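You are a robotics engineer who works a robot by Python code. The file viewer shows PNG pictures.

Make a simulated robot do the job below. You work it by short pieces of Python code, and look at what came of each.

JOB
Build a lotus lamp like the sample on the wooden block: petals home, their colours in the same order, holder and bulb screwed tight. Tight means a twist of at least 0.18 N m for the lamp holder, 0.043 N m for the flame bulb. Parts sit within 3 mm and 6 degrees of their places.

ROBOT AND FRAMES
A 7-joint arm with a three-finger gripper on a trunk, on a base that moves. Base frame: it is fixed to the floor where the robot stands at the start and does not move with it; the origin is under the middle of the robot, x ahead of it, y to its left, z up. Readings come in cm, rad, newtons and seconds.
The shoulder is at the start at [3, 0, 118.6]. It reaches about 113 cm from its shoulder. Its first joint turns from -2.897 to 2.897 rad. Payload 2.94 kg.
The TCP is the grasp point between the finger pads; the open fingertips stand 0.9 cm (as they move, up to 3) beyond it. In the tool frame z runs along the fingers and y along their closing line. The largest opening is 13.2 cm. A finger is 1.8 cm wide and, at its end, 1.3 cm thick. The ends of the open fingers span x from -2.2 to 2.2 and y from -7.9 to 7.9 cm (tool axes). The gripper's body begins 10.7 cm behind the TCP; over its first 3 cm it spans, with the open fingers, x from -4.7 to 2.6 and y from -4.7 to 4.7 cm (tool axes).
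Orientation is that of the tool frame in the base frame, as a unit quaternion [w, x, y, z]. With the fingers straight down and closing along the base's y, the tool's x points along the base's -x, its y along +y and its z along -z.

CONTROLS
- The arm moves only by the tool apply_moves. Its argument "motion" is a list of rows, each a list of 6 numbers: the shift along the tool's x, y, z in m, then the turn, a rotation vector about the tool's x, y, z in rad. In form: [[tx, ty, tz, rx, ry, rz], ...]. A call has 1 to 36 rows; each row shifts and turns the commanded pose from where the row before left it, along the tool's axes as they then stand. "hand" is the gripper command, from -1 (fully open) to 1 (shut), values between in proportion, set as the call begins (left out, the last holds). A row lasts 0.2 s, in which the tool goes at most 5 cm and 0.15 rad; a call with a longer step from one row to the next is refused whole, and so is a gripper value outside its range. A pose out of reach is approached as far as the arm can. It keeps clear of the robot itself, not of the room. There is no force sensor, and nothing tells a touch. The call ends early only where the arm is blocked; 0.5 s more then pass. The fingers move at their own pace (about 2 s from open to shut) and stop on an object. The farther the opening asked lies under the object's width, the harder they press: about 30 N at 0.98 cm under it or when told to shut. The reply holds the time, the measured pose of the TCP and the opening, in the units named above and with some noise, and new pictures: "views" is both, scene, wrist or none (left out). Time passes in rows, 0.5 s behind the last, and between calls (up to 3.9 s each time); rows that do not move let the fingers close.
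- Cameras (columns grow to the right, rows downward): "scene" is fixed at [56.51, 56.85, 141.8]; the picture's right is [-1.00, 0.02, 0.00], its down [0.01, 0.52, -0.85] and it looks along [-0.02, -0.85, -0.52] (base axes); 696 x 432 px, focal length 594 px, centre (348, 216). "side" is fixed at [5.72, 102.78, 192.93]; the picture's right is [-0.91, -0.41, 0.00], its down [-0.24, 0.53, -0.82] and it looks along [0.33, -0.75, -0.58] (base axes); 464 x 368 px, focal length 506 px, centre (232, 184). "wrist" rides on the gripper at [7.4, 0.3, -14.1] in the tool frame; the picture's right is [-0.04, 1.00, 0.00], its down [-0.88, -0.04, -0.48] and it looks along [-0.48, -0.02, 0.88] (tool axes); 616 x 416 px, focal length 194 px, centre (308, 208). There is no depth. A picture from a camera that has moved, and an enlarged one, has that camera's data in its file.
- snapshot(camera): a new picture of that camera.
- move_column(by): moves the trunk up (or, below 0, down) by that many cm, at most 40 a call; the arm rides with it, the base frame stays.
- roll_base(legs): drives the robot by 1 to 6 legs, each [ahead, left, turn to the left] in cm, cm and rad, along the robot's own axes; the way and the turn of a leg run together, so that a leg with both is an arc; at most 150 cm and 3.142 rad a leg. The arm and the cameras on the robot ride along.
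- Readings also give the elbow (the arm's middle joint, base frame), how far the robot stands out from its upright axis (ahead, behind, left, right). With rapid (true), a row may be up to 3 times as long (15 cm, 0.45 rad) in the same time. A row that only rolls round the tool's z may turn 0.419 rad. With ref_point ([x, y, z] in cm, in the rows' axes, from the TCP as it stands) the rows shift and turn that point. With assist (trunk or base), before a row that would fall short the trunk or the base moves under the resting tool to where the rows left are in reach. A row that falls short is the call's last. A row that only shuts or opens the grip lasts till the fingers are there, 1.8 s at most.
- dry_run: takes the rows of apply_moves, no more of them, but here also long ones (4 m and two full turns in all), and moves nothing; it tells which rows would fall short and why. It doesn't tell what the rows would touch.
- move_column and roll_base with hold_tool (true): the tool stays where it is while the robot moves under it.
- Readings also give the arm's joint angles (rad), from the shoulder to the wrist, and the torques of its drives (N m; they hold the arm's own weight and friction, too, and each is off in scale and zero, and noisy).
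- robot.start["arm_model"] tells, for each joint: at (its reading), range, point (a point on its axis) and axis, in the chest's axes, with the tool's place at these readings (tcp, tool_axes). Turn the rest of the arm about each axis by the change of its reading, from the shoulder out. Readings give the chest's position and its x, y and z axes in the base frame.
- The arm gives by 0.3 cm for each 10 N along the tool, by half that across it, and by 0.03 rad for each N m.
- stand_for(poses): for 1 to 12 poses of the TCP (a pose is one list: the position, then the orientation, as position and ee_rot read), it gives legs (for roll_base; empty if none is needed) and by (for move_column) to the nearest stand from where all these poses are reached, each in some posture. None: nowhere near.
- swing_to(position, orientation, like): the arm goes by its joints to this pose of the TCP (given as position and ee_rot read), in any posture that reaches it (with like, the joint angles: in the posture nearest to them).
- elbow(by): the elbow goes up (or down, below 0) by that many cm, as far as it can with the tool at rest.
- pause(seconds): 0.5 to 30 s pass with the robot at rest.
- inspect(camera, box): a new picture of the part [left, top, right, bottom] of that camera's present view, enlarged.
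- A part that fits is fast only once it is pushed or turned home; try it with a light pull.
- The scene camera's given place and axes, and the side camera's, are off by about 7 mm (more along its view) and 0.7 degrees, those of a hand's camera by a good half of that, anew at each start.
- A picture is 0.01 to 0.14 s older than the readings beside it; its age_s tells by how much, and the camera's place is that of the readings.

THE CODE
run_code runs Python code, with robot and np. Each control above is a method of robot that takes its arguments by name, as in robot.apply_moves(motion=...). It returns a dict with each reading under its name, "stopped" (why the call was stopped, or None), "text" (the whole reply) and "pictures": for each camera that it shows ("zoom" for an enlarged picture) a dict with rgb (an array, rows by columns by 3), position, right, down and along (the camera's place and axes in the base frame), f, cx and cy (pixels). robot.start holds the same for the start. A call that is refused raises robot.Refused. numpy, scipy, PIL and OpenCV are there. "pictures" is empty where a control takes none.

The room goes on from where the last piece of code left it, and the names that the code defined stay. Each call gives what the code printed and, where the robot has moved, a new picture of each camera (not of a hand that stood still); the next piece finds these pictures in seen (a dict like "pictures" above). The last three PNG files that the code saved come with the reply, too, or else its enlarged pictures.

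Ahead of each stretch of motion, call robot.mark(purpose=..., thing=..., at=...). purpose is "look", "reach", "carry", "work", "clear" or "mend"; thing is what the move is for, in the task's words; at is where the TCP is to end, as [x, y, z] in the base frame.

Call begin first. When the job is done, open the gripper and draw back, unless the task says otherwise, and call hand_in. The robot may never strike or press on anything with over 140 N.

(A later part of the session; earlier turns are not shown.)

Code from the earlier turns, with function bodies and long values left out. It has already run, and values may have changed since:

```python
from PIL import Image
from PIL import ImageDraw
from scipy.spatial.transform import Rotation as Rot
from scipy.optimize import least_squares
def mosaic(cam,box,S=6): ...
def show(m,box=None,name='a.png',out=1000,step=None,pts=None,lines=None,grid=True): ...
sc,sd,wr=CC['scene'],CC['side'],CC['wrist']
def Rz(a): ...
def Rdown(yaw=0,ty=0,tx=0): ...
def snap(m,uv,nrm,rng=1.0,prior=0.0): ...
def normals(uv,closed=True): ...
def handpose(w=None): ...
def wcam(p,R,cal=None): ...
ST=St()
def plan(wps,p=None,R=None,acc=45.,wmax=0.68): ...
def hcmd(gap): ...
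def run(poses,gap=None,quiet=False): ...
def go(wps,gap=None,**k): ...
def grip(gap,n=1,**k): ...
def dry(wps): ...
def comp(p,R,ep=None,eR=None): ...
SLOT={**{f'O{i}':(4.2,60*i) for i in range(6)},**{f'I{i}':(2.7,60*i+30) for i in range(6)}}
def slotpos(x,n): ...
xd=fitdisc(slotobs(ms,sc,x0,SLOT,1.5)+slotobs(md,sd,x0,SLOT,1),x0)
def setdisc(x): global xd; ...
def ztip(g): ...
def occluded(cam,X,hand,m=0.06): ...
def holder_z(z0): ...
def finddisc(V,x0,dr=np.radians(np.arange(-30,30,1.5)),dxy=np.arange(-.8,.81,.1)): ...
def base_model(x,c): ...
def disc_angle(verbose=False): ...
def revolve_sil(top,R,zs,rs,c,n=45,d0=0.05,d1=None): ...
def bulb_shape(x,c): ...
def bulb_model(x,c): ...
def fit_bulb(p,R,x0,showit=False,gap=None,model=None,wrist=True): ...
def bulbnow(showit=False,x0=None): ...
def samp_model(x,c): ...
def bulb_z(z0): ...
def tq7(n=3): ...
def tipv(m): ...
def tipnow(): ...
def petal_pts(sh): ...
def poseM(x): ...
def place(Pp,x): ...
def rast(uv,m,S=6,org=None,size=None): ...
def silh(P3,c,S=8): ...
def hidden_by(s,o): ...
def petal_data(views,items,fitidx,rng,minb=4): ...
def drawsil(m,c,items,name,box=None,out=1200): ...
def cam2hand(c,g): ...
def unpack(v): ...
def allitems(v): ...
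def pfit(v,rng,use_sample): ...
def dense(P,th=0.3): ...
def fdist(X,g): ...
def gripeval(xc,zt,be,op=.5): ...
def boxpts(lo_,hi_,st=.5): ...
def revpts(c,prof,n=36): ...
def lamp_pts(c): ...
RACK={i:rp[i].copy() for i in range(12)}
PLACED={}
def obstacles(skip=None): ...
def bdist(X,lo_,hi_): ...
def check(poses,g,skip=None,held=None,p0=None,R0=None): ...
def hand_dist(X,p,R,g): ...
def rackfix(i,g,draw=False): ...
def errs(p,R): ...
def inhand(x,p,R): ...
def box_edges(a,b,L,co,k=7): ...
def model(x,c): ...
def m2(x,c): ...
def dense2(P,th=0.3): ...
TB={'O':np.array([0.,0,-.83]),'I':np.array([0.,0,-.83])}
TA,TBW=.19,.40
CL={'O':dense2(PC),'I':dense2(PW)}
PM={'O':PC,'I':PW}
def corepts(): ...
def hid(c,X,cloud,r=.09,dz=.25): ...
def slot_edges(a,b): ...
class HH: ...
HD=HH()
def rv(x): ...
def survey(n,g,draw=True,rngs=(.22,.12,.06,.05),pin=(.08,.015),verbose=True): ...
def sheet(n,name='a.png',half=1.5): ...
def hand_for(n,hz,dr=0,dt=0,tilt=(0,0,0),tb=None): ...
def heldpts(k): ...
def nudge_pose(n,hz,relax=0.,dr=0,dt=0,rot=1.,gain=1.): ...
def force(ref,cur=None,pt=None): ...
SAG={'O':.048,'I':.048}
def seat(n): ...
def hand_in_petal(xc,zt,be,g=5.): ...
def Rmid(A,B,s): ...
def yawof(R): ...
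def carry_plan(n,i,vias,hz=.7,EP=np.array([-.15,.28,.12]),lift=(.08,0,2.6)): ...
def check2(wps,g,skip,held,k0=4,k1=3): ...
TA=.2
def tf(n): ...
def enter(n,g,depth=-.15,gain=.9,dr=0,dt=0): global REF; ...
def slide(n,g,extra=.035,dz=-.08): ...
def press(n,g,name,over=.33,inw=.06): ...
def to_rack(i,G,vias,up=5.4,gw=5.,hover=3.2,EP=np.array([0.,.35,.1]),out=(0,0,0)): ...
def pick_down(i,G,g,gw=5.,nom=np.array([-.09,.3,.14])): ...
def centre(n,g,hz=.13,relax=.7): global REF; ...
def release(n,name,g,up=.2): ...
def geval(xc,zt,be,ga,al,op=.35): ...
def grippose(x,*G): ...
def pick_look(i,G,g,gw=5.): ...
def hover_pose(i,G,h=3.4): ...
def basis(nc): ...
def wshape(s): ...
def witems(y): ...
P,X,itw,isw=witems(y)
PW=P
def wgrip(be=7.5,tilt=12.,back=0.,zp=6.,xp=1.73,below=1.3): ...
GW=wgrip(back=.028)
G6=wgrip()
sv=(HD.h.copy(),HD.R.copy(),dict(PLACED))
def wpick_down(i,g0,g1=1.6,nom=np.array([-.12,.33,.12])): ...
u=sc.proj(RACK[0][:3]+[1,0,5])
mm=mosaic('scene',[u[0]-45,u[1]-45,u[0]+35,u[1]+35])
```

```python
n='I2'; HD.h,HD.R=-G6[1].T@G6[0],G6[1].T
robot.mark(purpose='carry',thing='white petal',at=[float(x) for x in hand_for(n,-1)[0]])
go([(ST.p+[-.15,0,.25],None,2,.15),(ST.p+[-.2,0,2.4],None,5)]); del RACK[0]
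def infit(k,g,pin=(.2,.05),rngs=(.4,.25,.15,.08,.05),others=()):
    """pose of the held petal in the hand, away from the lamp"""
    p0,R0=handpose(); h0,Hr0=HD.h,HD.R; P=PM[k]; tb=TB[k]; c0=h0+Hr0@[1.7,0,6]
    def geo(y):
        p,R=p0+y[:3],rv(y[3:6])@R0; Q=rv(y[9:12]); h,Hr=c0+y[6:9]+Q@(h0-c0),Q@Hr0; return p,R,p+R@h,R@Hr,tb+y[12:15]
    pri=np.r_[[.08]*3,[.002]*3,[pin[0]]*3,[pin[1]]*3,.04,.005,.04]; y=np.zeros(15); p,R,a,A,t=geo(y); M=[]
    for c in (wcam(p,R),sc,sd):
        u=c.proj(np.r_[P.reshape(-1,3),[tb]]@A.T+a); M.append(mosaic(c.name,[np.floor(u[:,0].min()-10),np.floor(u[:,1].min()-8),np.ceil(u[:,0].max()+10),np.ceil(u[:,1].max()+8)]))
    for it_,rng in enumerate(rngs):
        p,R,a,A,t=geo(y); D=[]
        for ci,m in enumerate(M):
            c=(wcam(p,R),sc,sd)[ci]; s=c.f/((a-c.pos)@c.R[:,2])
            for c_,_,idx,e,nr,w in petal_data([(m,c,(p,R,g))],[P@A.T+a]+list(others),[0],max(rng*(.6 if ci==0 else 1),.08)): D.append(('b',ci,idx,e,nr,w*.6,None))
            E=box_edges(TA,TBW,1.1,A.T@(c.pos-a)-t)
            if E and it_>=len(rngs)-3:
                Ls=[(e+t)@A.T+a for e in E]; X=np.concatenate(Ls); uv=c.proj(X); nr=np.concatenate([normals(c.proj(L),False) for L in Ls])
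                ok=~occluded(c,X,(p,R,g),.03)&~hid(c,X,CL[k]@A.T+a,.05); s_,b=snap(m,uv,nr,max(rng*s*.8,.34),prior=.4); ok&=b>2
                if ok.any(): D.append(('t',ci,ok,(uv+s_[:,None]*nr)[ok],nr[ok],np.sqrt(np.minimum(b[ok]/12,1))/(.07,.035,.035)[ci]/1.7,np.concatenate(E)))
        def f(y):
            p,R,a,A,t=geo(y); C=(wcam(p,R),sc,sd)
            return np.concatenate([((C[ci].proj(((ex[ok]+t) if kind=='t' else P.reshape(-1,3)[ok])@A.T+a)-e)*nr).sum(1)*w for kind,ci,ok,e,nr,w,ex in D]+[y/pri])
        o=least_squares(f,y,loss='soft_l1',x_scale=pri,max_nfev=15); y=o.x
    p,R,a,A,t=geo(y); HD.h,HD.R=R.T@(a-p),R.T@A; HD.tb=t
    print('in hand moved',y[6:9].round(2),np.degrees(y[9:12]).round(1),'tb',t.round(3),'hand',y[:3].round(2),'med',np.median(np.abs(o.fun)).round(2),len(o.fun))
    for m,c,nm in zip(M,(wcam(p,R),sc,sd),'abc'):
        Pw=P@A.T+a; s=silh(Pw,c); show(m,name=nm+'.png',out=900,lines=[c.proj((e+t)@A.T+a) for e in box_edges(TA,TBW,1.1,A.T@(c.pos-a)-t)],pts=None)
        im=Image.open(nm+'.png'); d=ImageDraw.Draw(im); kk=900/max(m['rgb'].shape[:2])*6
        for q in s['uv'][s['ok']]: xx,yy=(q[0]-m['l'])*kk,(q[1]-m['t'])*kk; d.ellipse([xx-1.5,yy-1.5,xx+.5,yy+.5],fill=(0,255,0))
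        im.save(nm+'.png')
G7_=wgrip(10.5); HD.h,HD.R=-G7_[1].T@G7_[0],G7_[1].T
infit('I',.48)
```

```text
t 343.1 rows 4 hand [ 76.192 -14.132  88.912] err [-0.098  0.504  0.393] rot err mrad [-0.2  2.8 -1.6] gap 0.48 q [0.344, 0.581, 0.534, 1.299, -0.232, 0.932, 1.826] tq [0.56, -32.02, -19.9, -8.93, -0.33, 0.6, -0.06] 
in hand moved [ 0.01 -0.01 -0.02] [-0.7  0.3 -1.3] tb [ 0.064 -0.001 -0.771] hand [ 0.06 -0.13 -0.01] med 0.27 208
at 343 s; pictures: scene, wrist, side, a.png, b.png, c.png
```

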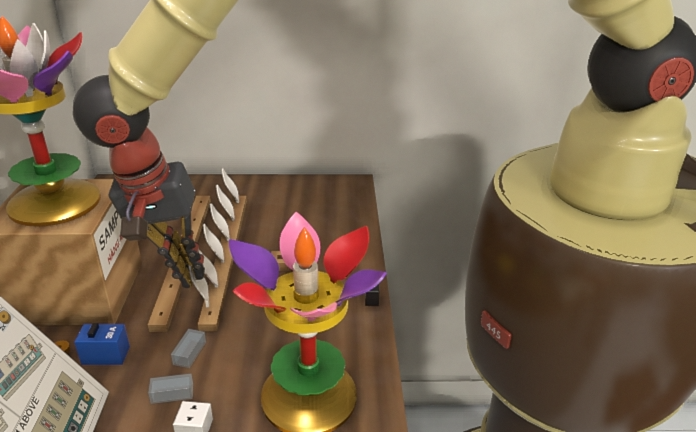

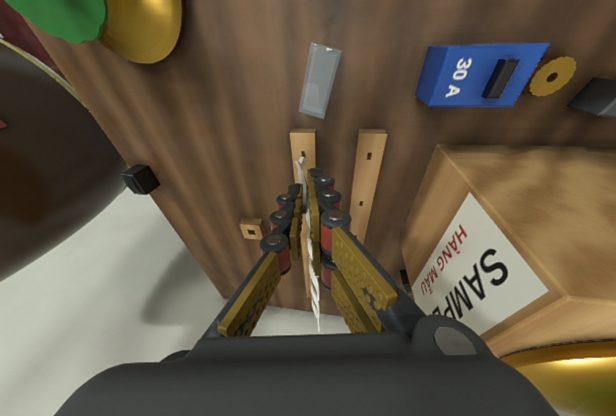

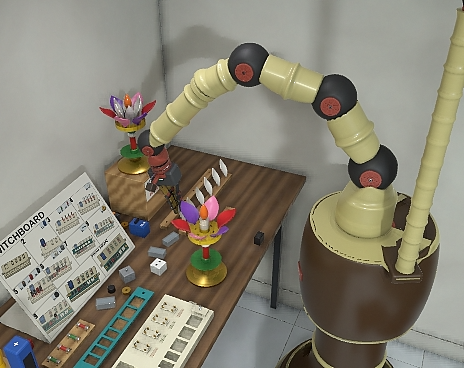

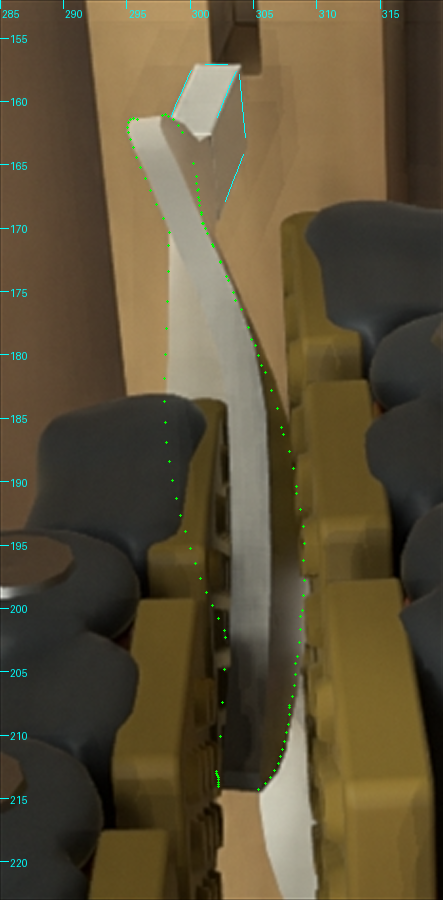

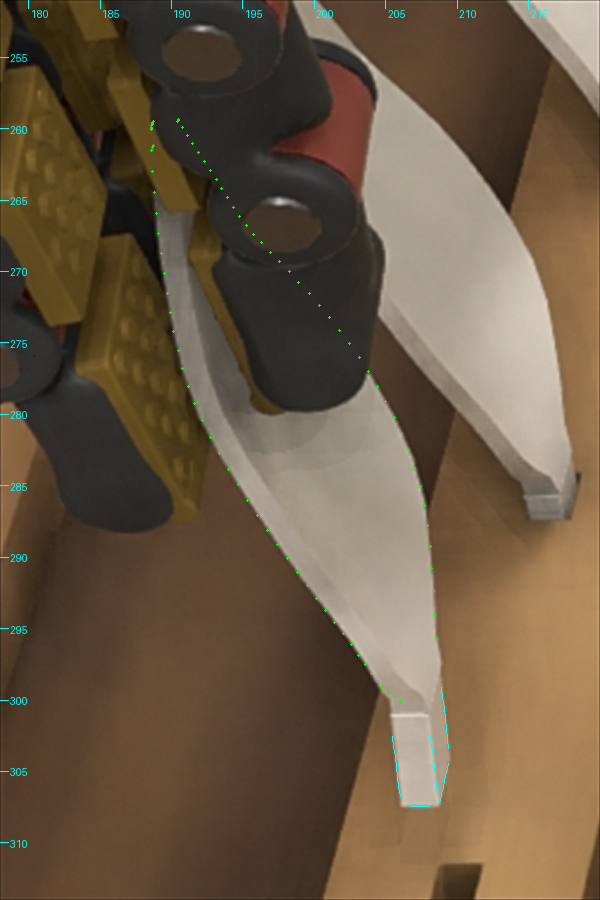

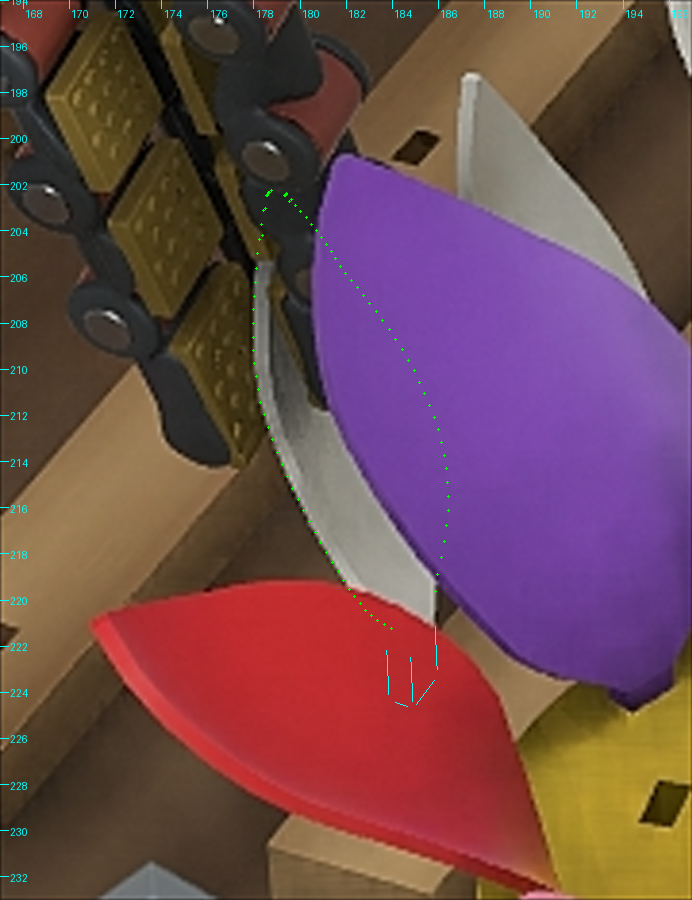

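```python
TB['I']=HD.tb*[1,0,1]; WH=(HD.h.copy(),HD.R.copy())
print('natural grip in petal frame',-HD.R.T@HD.h,np.degrees(Rot.from_matrix(HD.R.T@wgrip(10.5)[1].T).as_rotvec()))
def yawof(R): y=R[:,1]; return np.arctan2(-y[0],y[1])
def carry_plan(n,i,vias,hz=.7,EP=np.array([-.15,.28,.12]),lift=(.08,0,2.6),last=1.3):
    pt,Rt=hand_for(n,hz); pc,Rc=comp(pt,Rt,EP,np.zeros(3)); y0,y1=yawof(ST.R),yawof(Rc)
    if y1<-2.6: y1+=2*np.pi
    Rl=Rot.from_matrix((Rz(-y0)@ST.R).T@(Rz(-y1)@Rc)).as_rotvec(); Rs=lambda s:Rz(y0+(y1-y0)*s)@Rz(-y0)@ST.R@rv(Rl*s)
    w=([(ST.p+lift,None,6,.9)] if lift is not None else [])+[(np.array(p,float)+(pc if rel else 0),Rs(s),sp,b) for p,rel,s,sp,b in vias]+[(pc+[0,0,last],Rc,10,.8),(pc,Rc,6)]
    print('end',pc.round(2),'yaw',round(y0,2),round(y1,2)); return w
wps=carry_plan(n,None,[((74,-14,99),0,.15,16,4),((64,-12.5,112),0,.6,20,4),((-1.5,-2.5,8),1,.95,16,2),((-.5,0,4.5),1,1,12,1.5)],EP=np.array([-.2,.3,.05]),lift=None)
P=check2(wps,.48,None,heldpts('I'),1,1); dry(wps)
P2=[hand_for(n,z) for z in (3,1,-1)]; check(P2[1:],1.5,None,None,*P2[0])
```

```text
natural grip in petal frame [1.935 0.206 6.995] [-0.542  0.409 -1.385]
end [ 54.43   0.04 104.27] yaw -1.58 1.71
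clear (fingers, body, held) {'lamp': [1.34, 7.01, 0.86], 'O2': [3.46, 9.0, 1.78], 'O3': [2.99, 8.34, 1.55], 'O4': [4.93, 9.0, 2.54]}
29 every row is in reach
clear (fingers, body, held) {'lamp': [0.63, 4.67], 'O2': [0.82, 7.95], 'O3': [0.56, 6.03]}
at 343 s; pictures: scene, wrist, side
```

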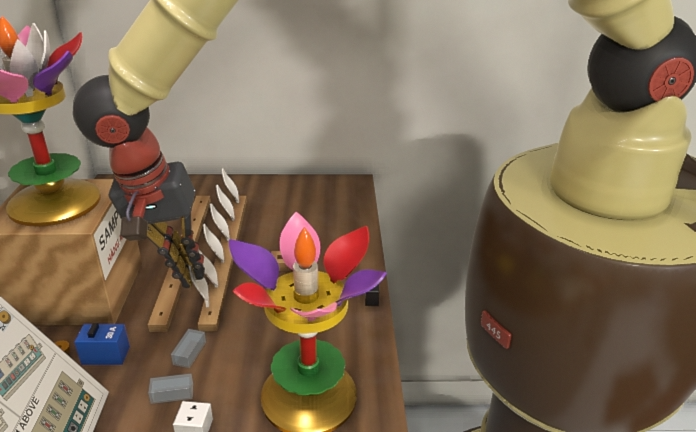

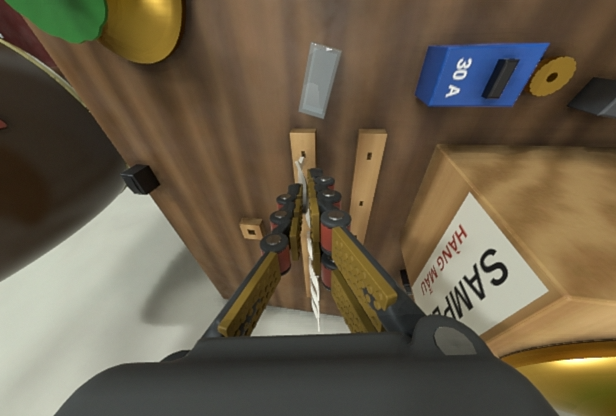

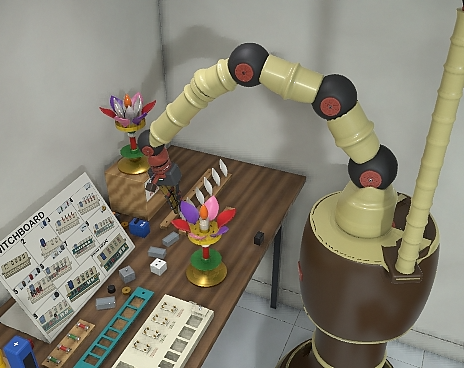

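```python
run(P); HD.tbp=np.array([.02,.008,.02]); r=survey(n,.48,tr=.09,pin=(.05,.012))
```

```text
t 349.9 rows 29 hand [ 54.29    0.459 104.239] err [-0.143  0.424 -0.026] rot err mrad [-1.5 -2.1 -0.6] gap 0.48 q [0.176, -0.253, 0.616, 2.1, 0.41, 0.494, -1.801] tq [0.61, -12.96, -14.43, -10.37, 0.29, -0.24, 0.01] 
I2 tab-slot [-0.095 -0.107  0.637] tilt deg [-0.08 -0.04 -0.16] +- [0.003 0.006 0.006] [0.21 0.14 0.22]
    sw90:0.01 tw31:0.07 bw56:0.23 sS67:0.02 tS33:0.04 bS49:0.12 ss70:0.04 ts33:0.02 bs54:0.06 | dhand [ 0.05  0.04 -0.05] inhand [ 0.03  0.04 -0.07] [-0.1 -0.2  0.2] tb [ 0.052 -0.002 -0.769] disc [ 0.002 -0.012 -0.011] [-0.2  0.2  0.7] slot [0.225 0.424] true-cmd [-0.097  0.463 -0.079]
at 350 s; pictures: scene, wrist, side, a.png
```

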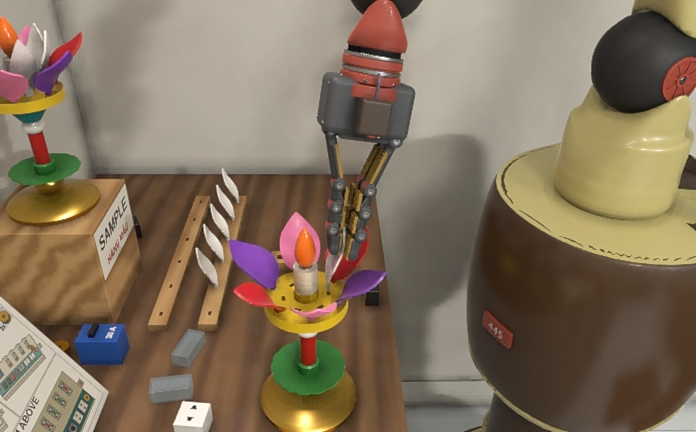

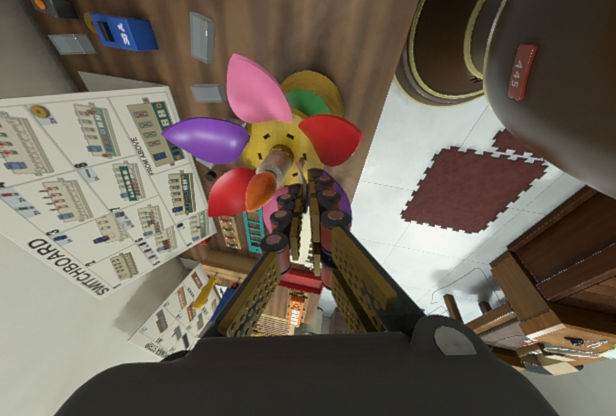

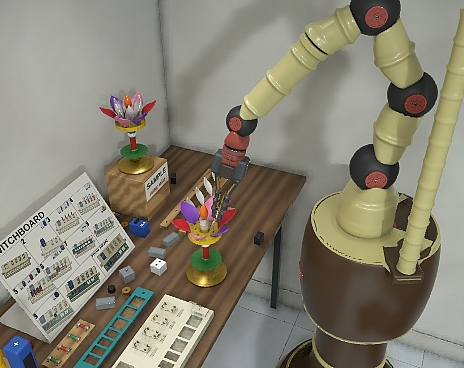

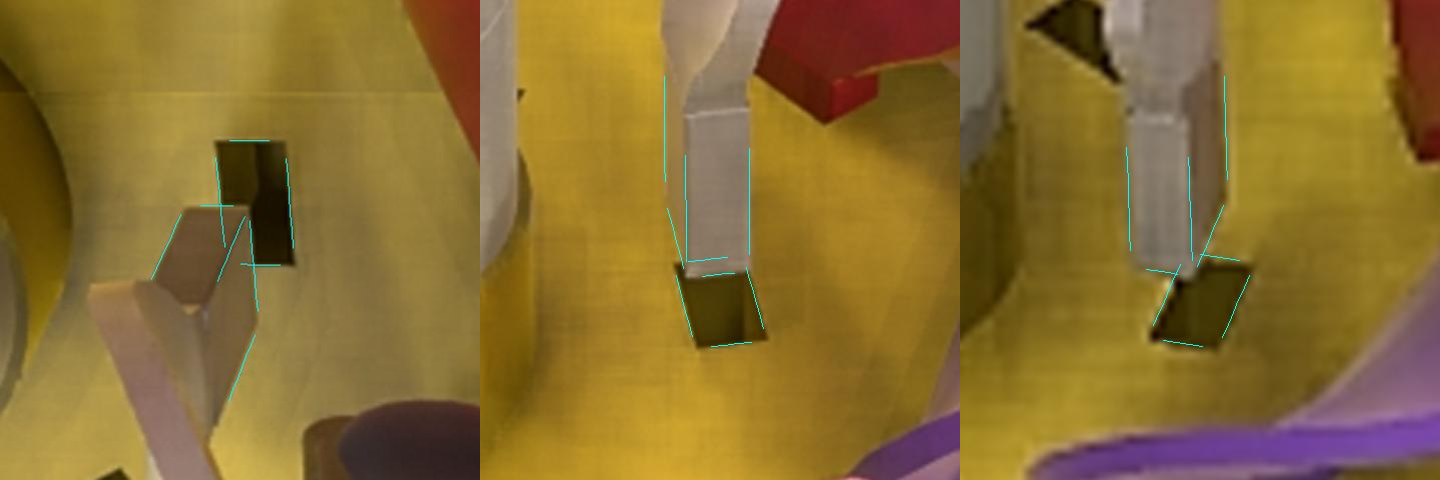

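```python
NOM=np.array([-.18,.34,-.03]); r=centre(n,.48,hz=.14,relax=.55)
```

```text
cmd [-0.037 -0.048 -0.525]
t 350.7 rows 2 hand [ 54.175   0.28  103.833] err [-0.222  0.294  0.093] rot err mrad [-1.8 -1.9 -3.8] gap 0.48 q [0.176, -0.253, 0.623, 2.101, 0.417, 0.485, -1.808] tq [0.78, -12.73, -14.88, -10.21, 0.39, -0.3, -0.06] 
I2 tab-slot [ 0.011 -0.043  0.24 ] tilt deg [-0.05  0.06 -0.14] +- [0.002 0.005 0.006] [0.19 0.13 0.2 ]
    sw85:0.02 tw31:0.05 bw59:0.14 sS66:0.02 tS33:0.03 bS48:0.07 ss63:0.04 ts33:0.02 bs56:0.05 | dhand [ 0.06  0.16 -0.04] inhand [ 0.   -0.01 -0.01] [ 0.1 -0.1 -0.1] tb [ 0.06   0.    -0.773] disc [ 0.003 -0.001 -0.002] [0.2 0.1 1.1] slot [0.224 0.424] true-cmd [-0.161  0.456  0.056]
at 351 s; pictures: scene, wrist, side, a.png
```

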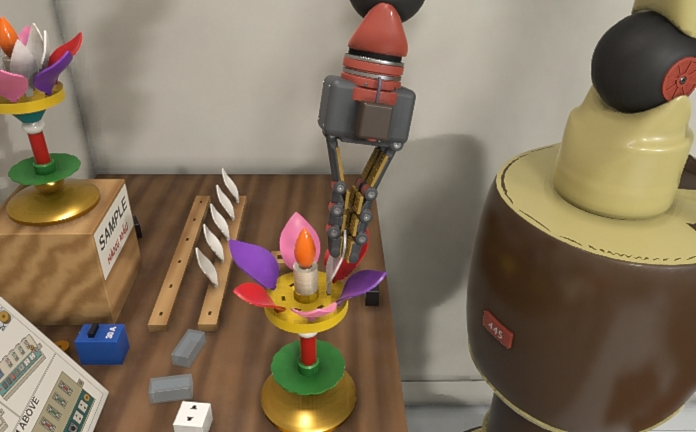

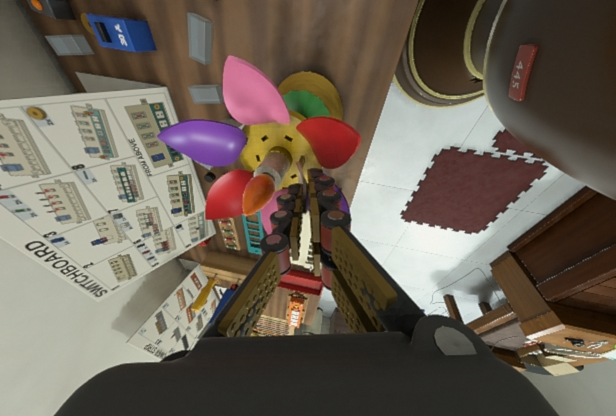

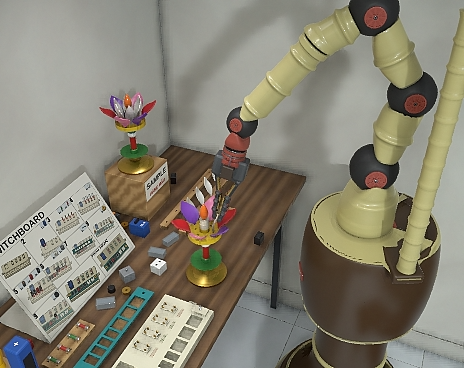

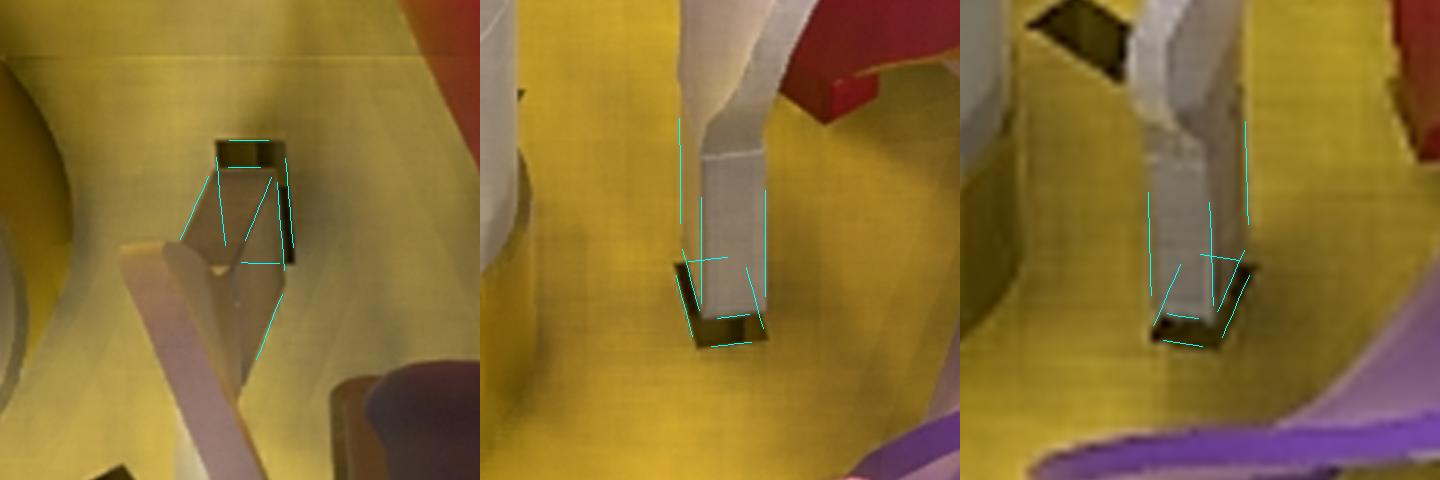

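```python
r,F=enter(n,.48,depth=-.15,gain=.8)
```

```text
cmd [ 0.014 -0.032 -0.39 ]
t 351.6 rows 3 hand [ 54.129   0.336 103.367] err [-0.282  0.382  0.017] rot err mrad [ 1.3 -3.4 -4.4] gap 0.48 q [0.182, -0.253, 0.632, 2.1, 0.433, 0.48, -1.831] tq [1.42, -12.2, -14.25, -9.16, -0.03, -0.27, -0.02] 
I2 tab-slot [ 0.017  0.024 -0.031] tilt deg [-0.35  0.28  0.12] +- [0.003 0.012 0.021] [0.24 0.14 0.21]
    sw84:0.02 tw19:0.13 bw55:0.14 sS66:0.02 tS21:0.02 bS47:0.04 ss66:0.04 ts21:0.02 bs51:0.05 | dhand [0.1  0.01 0.13] inhand [-0.01 -0.02 -0.01] [ 0.1 -0.3 -0.2] tb [ 0.075  0.001 -0.769] disc [ 0.003 -0.004 -0.006] [ 0.6 -0.8  0.5] slot [0.225 0.425] true-cmd [-0.181  0.395  0.148]
force r,t,z [ 0.8  2.3 -0.7]
at 352 s; pictures: scene, wrist, side, a.png
```

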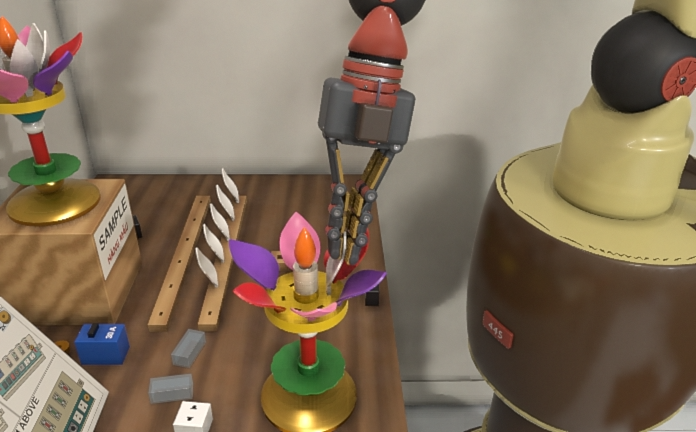

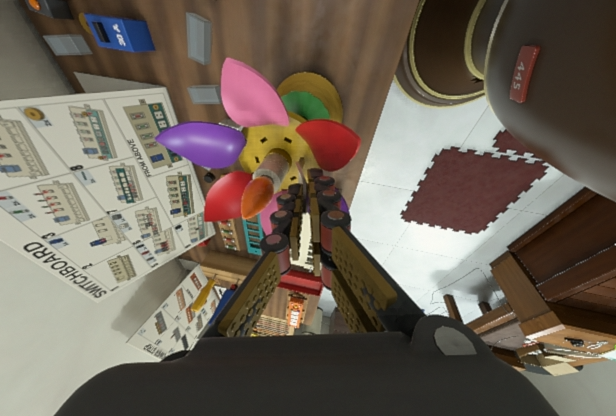

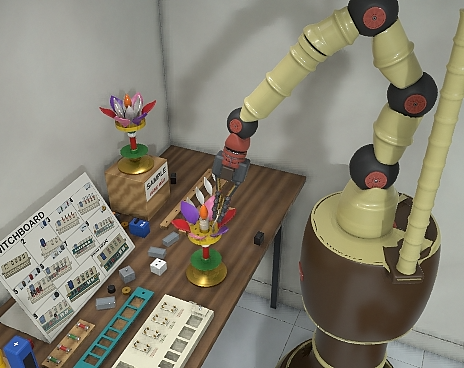

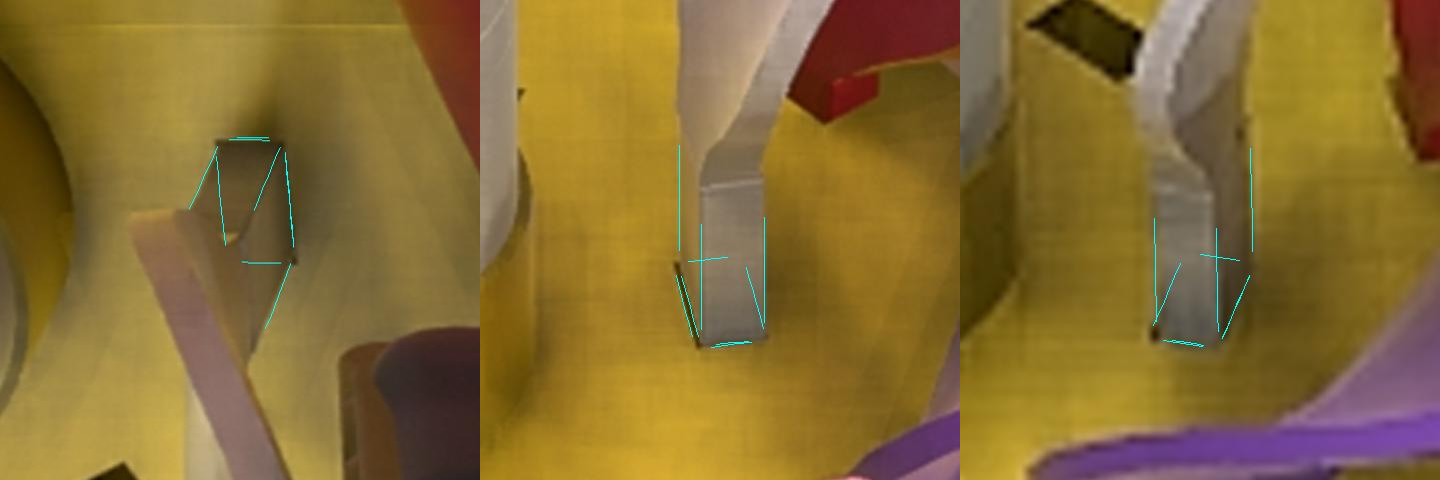

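```python
r,F=slide(n,.48,.035)
```

```text
t 352.3 rows 2 hand [ 54.171   0.332 103.241] err [-0.268  0.32  -0.029] rot err mrad [-0.8  0.1 -3.8] gap 0.48 q [0.178, -0.248, 0.634, 2.098, 0.429, 0.475, -1.824] tq [0.21, -12.93, -14.57, -9.76, 0.1, -0.35, 0.04] 
I2 tab-slot [-0.018  0.01  -0.229] tilt deg [-0.28  0.18  0.03] +- [0.004 0.013 0.02 ] [0.23 0.14 0.25]
    sw90:0.02 tw14:0.12 bw58:0.14 sS61:0.02 tS17:0.04 bS47:0.05 ss69:0.04 ts17:0.02 bs53:0.06 | dhand [0.1  0.04 0.05] inhand [-0.01  0.01 -0.01] [-0.   0.   0.1] tb [ 0.061  0.    -0.769] disc [ 0.003 -0.008 -0.009] [ 0.4 -0.5  0.7] slot [0.225 0.425] true-cmd [-0.167  0.359  0.023]
force r,t,z [ 0.3  0.8 -0.2]
at 352 s; pictures: scene, wrist, side, a.png
```

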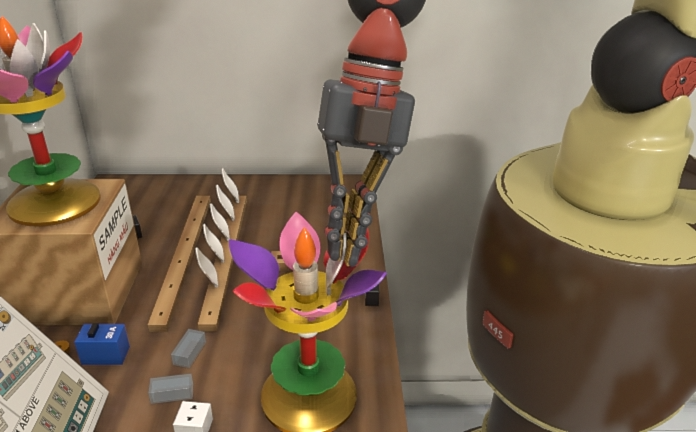

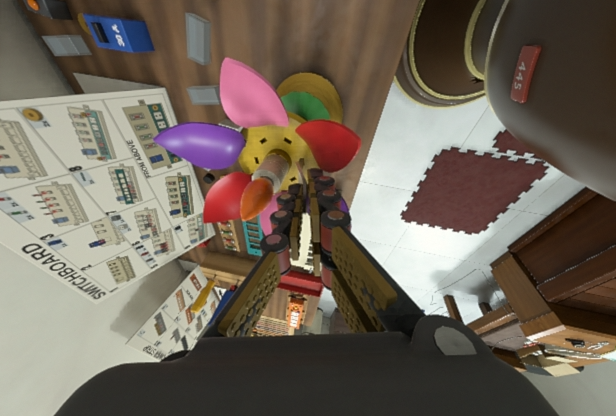

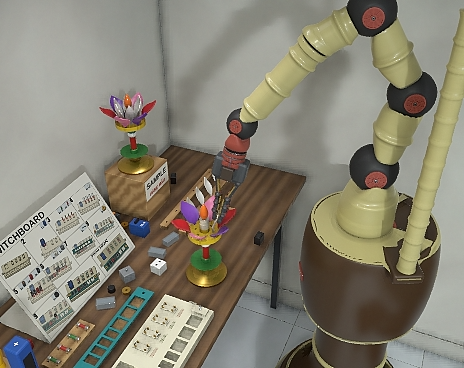

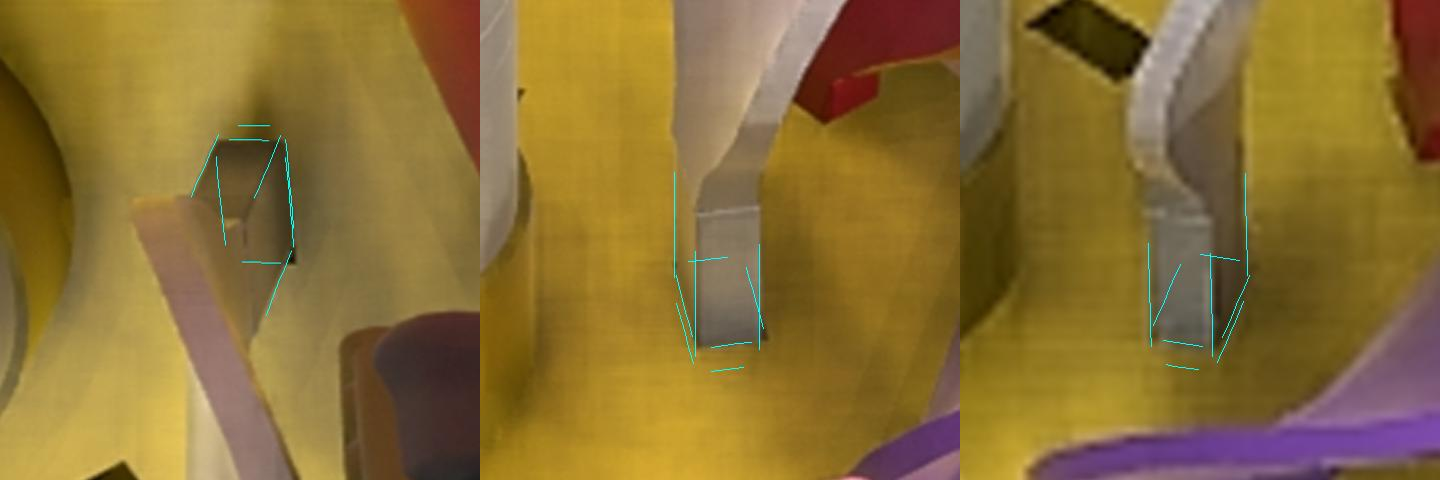

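```python
r,F=press(n,.48,'white',over=.3,inw=.02)
```

```text
force r,t,z [ 0.3  0.8 -0.2]
t 353.5 rows 5 hand [ 54.191   0.397 102.74 ] err [-0.255  0.365  0.542] rot err mrad [-3.1 -3.  -1.4] gap 0.48 q [0.175, -0.232, 0.649, 2.094, 0.445, 0.449, -1.841] tq [0.36, -11.54, -13.62, -9.77, 0.2, -0.9, -0.06] 
I2 tab-slot [-0.031 -0.021 -0.972] tilt deg [0.06 0.   0.02] +- [0.016 0.033 0.023] [0.4  0.16 0.33]
    sw79:0.02 bw53:0.23 sS61:0.02 bS47:0.07 ss75:0.03 bs50:0.06 | dhand [ 0.09  0.03 -0.2 ] inhand [ 0.01  0.02 -0.01] [-0.2  0.2  0.1] tb [ 0.052 -0.    -0.769] disc [ 0.006 -0.01  -0.011] [ 0.4 -0.9  0.9] slot [0.224 0.425] true-cmd [-0.169  0.399  0.343]
force r,t,z [-2.4 -0.  -4.8]
at 354 s; pictures: scene, wrist, side, a.png
```

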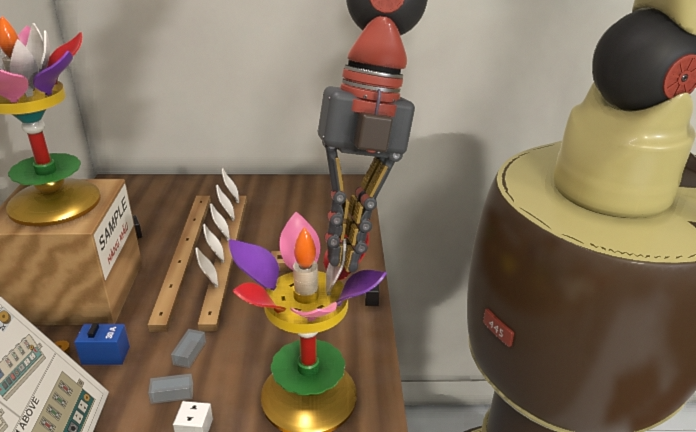

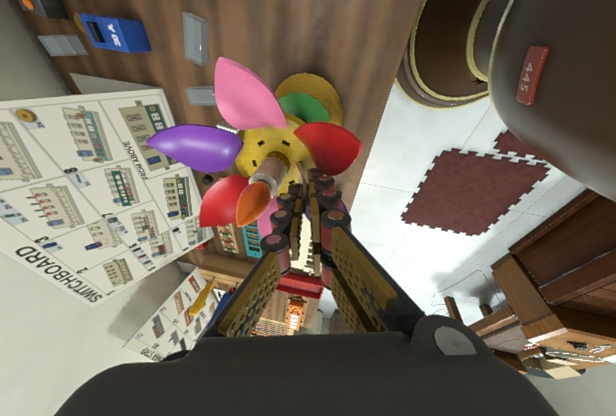

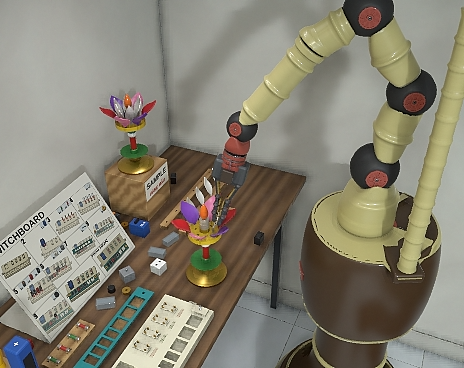

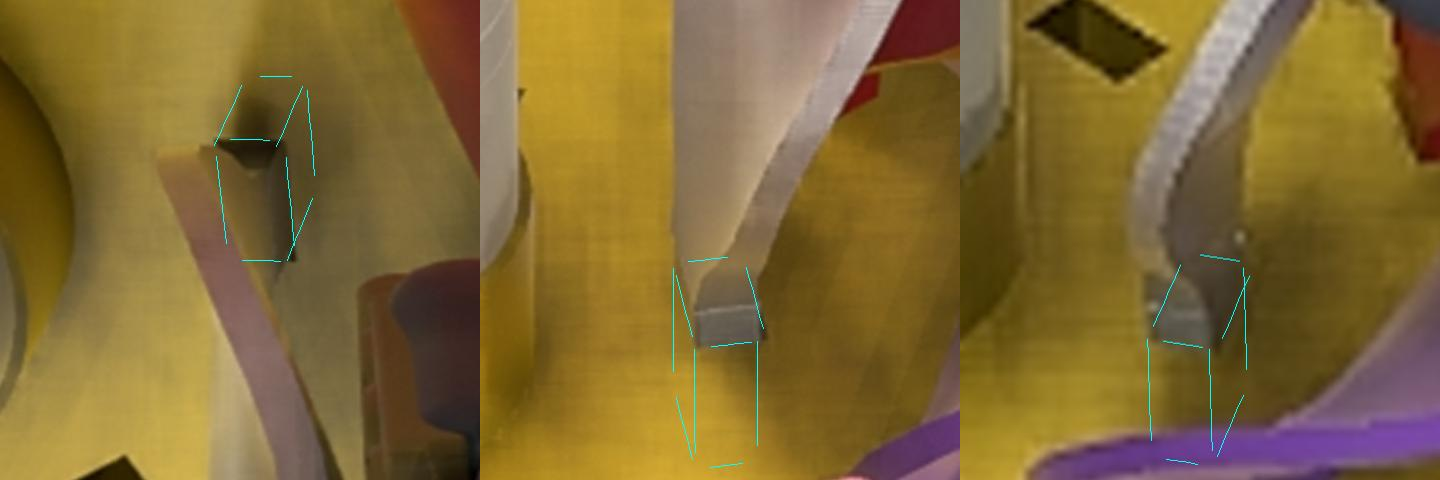

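```python
r=release(n,'white',1.6)
L=HD.last; drawsil(L['M'][1],sc,[PW@L['A'].T+L['a']],'b.png',out=900); drawsil(L['M'][0],wcam(L['p'],L['R']),[PW@L['A'].T+L['a']],'c.png',out=900)
```

```text
t 354.3 rows 2 hand [ 54.188   0.384 102.565] err [-0.21   0.36   0.166] rot err mrad [-6.5 -2.6 -4.3] gap 1.61 q [0.173, -0.232, 0.648, 2.096, 0.442, 0.449, -1.836] tq [0.12, -13.1, -14.65, -9.49, 0.34, -0.36, -0.07] 
I2 tab-slot [-0.033  0.015 -0.95 ] tilt deg [ 0.42  3.93 -0.2 ] +- [0.015 0.033 0.018] [0.32 0.11 0.19]
    sw71:0.02 bw106:0.19 sS66:0.02 bS73:0.06 ss71:0.04 bs113:0.09 | dhand [ 0.07  0.09 -0.07] inhand [ 0.05  0.06 -0.14] [ 0.8  0.4 -0. ] tb [ 0.052 -0.    -0.769] disc [ 0.004  0.002 -0.001] [ 0.6 -0.4  0.5] slot [0.224 0.425] true-cmd [-0.138  0.449  0.094]
at 354 s; pictures: scene, wrist, side, a.png, b.png, c.png
```

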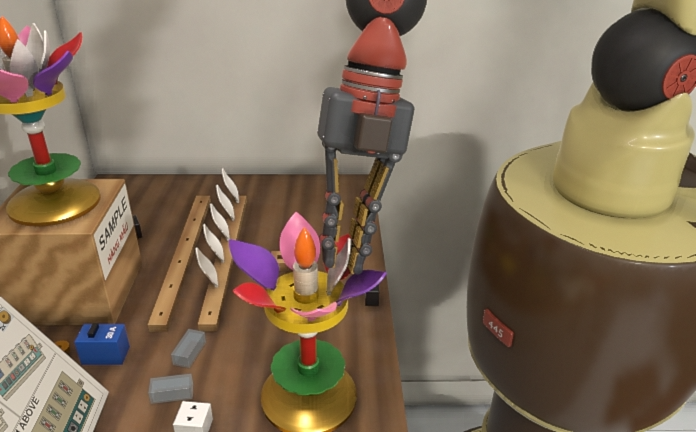

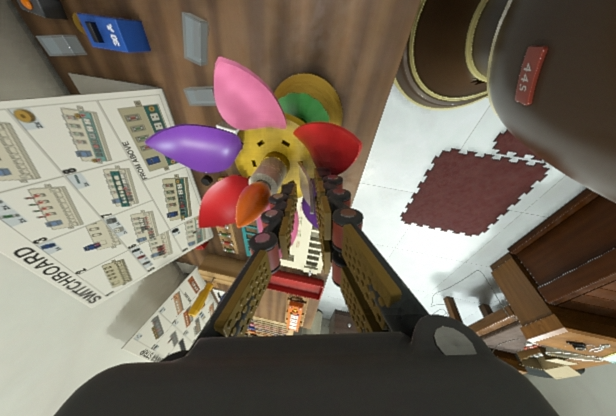

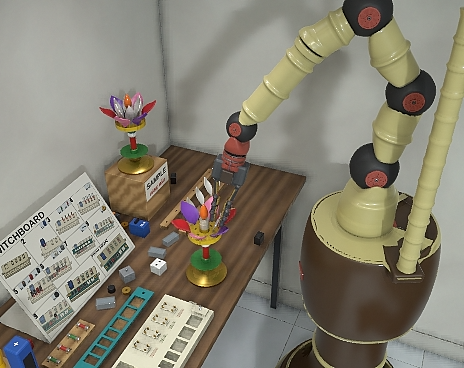

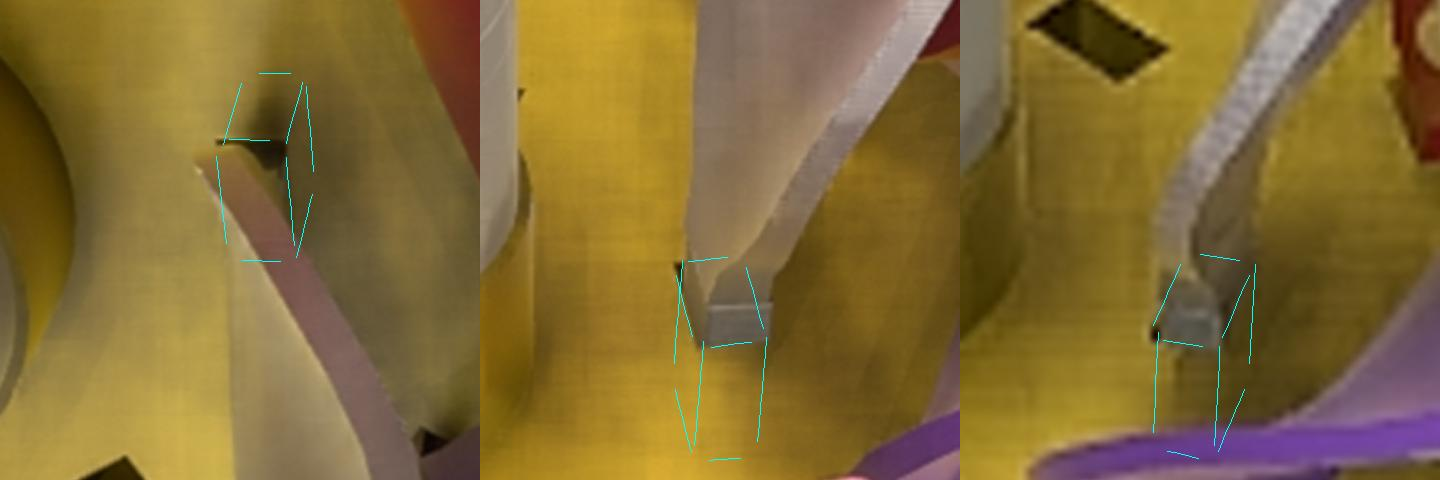

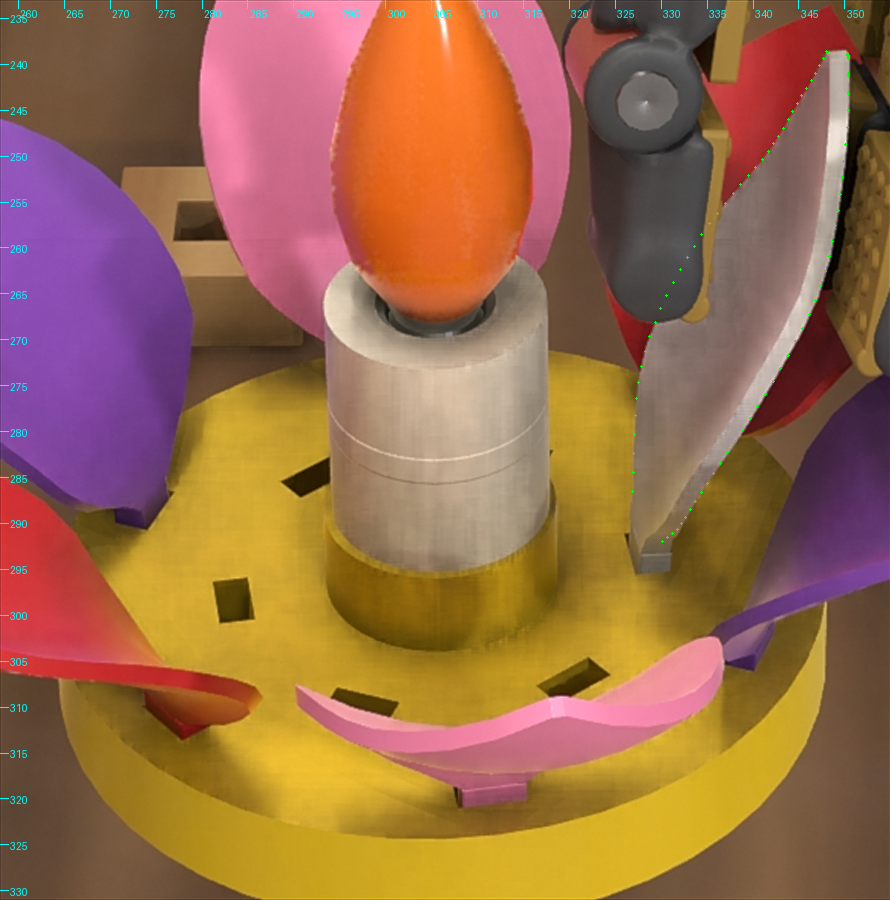

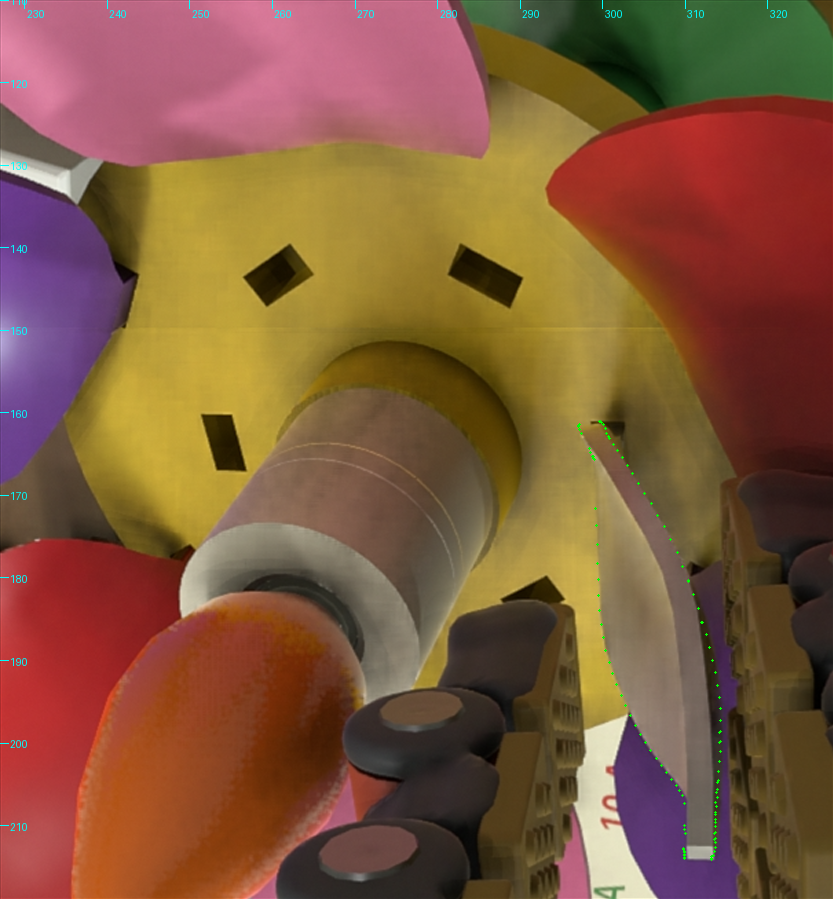

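```python
x_=xd.copy(); x_[:5]=[58.71,1.286,95.85,0,0]; setdisc(x_); SAG['I']=.066; SAG['O']=.06
GN=wgrip(10.5); Q=rv([0,-.042,0]); c_=np.array([0,0,-.25]); GW=(c_+Q@(GN[0]-c_),Q@GN[1])
def to_white(i,vias,h=3.4,back=5.,EP=np.array([-.15,.42,.12]),out=(0,0,0)):
    pg,Rg=grippose(RACK[i],*GW); ax=np.array([.2,0,.98]); pc,Rc=comp(pg+ax*h,Rg,EP,np.zeros(3)); y0,y1=yawof(ST.R),yawof(Rc)
    if y0<-2.7: y0+=2*np.pi
    Rl=Rot.from_matrix((Rz(-y0)@ST.R).T@(Rz(-y1)@Rc)).as_rotvec(); Rs=lambda s:Rz(y0+(y1-y0)*s)@Rz(-y0)@ST.R@rv(Rl*s)
    up=np.array([0,0,1.])+ST.R[:,1]*[.16,.16,0]
    return [(ST.p+up*back+out,None,10,1.2)]+[(np.array(p,float),Rs(s),sp,b) for p,s,sp,b in vias]+[(pc+[-.8,0,3],Rc,15,2),(pc,Rc,8)],pg
i=1; wps,pg=to_white(i,[((54,-8,108.5),.2,18,4),((71,-19,100),.92,22,4)])
P=check2(wps,1.6,i,None,3,0); check(P[:4],1.6); dry(wps)
```

```text
clear (fingers, body, held) {'lamp': [3.5, 9.0], 'sample': [9.0, 2.17], 'rack': [3.65, 9.0], 'own': [0.63, 8.83], 'O3': [3.03, 9.0], 'O4': [2.2, 6.91], 'I2': [2.25, 9.0]}
clear (fingers, body, held) {'lamp': [0.85, 5.34], 'O2': [1.38, 8.68], 'O3': [1.04, 6.64], 'I2': [0.02, 6.34]}
31 every row is in reach
at 354 s; pictures: scene, wrist, side
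```

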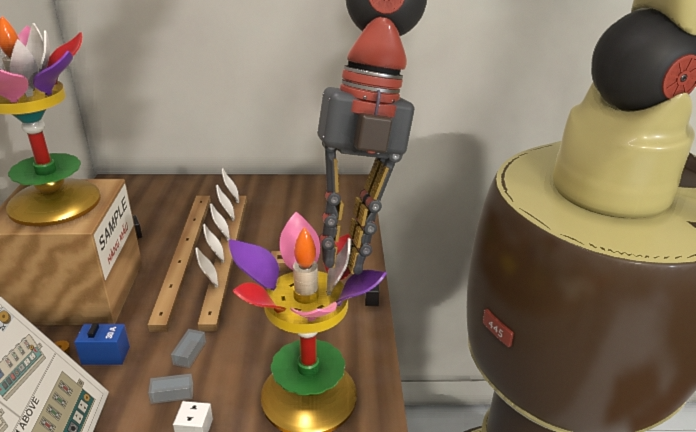

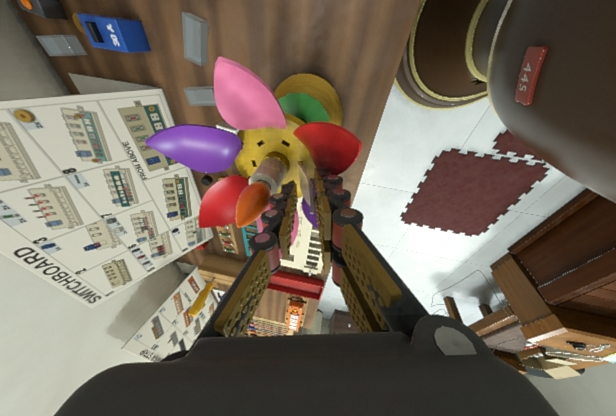

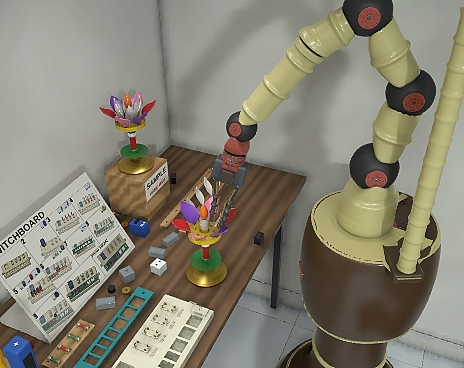

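```python
wps,pg=to_white(i,[((54,-8,108.5),.2,18,4),((71,-19,100),.92,22,4)],out=ST.R[:,1]*[.5,.5,0])
P=plan(wps); check(P[:4],1.6)
def wpick_down(i,g0,nom=np.array([-.05,.44,.25])):
    x,p,R=rackfix(i,g0); sh=x[:3]-RACK[i][:3]; pg,Rg=grippose(x,*GW); ep,eR=errs(p,R); e=ep-sh; k=np.array([.3,.5,.3])
    pc,Rc=comp(pg-sh,Rg,k*e+(1-k)*nom,eR*.7); d=ST.p-pc; print('e',e.round(2),'correction',(-d).round(2))
    go([(pc+np.array([.2,0,1])*d[2]*.6,Rc,8,.8),(pc,Rc,5)])
    return pick_look(i,GW,g0)
robot.mark(purpose='reach',thing='white petal',at=[float(x) for x in pg])
run(P); x=wpick_down(i,1.6)
```

```text
clear (fingers, body, held) {'lamp': [0.93, 5.35], 'O2': [1.33, 8.69], 'O3': [0.98, 6.64], 'I2': [0.1, 6.35]}
t 361.5 rows 31 hand [ 76.981 -21.085  89.995] err [-0.203  0.309  0.361] rot err mrad [ 1.1 -1.7  0.7] gap 1.61 q [0.449, 0.586, 0.564, 1.222, -0.246, 0.991, 1.714] tq [-0.1, -32.35, -20.62, -9.75, -0.42, 0.65, -0.01] 
petal 1 shift [-0.131 -0.03  -0.001 -0.003  0.    -0.002] 117 0.23
e [-0.07  0.34  0.36] correction [-0.77  0.05 -3.5 ]
t 362.7 rows 4 hand [ 76.134 -20.993  86.329] err [-0.277  0.354  0.192] rot err mrad [-2.3  1.5  4.6] gap 1.61 q [0.445, 0.618, 0.592, 1.222, -0.265, 0.937, 1.744] tq [0.13, -33.64, -19.84, -9.04, -0.46, 0.51, 0.01] 
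petal 1 shift [-0.135  0.006 -0.095 -0.007  0.001 -0.001] 123 0.51
hand off the planned grip [-0.092 -0.069 -0.001] [0.03 0.1  0.18]
at 363 s; pictures: scene, wrist, side, b.png
```

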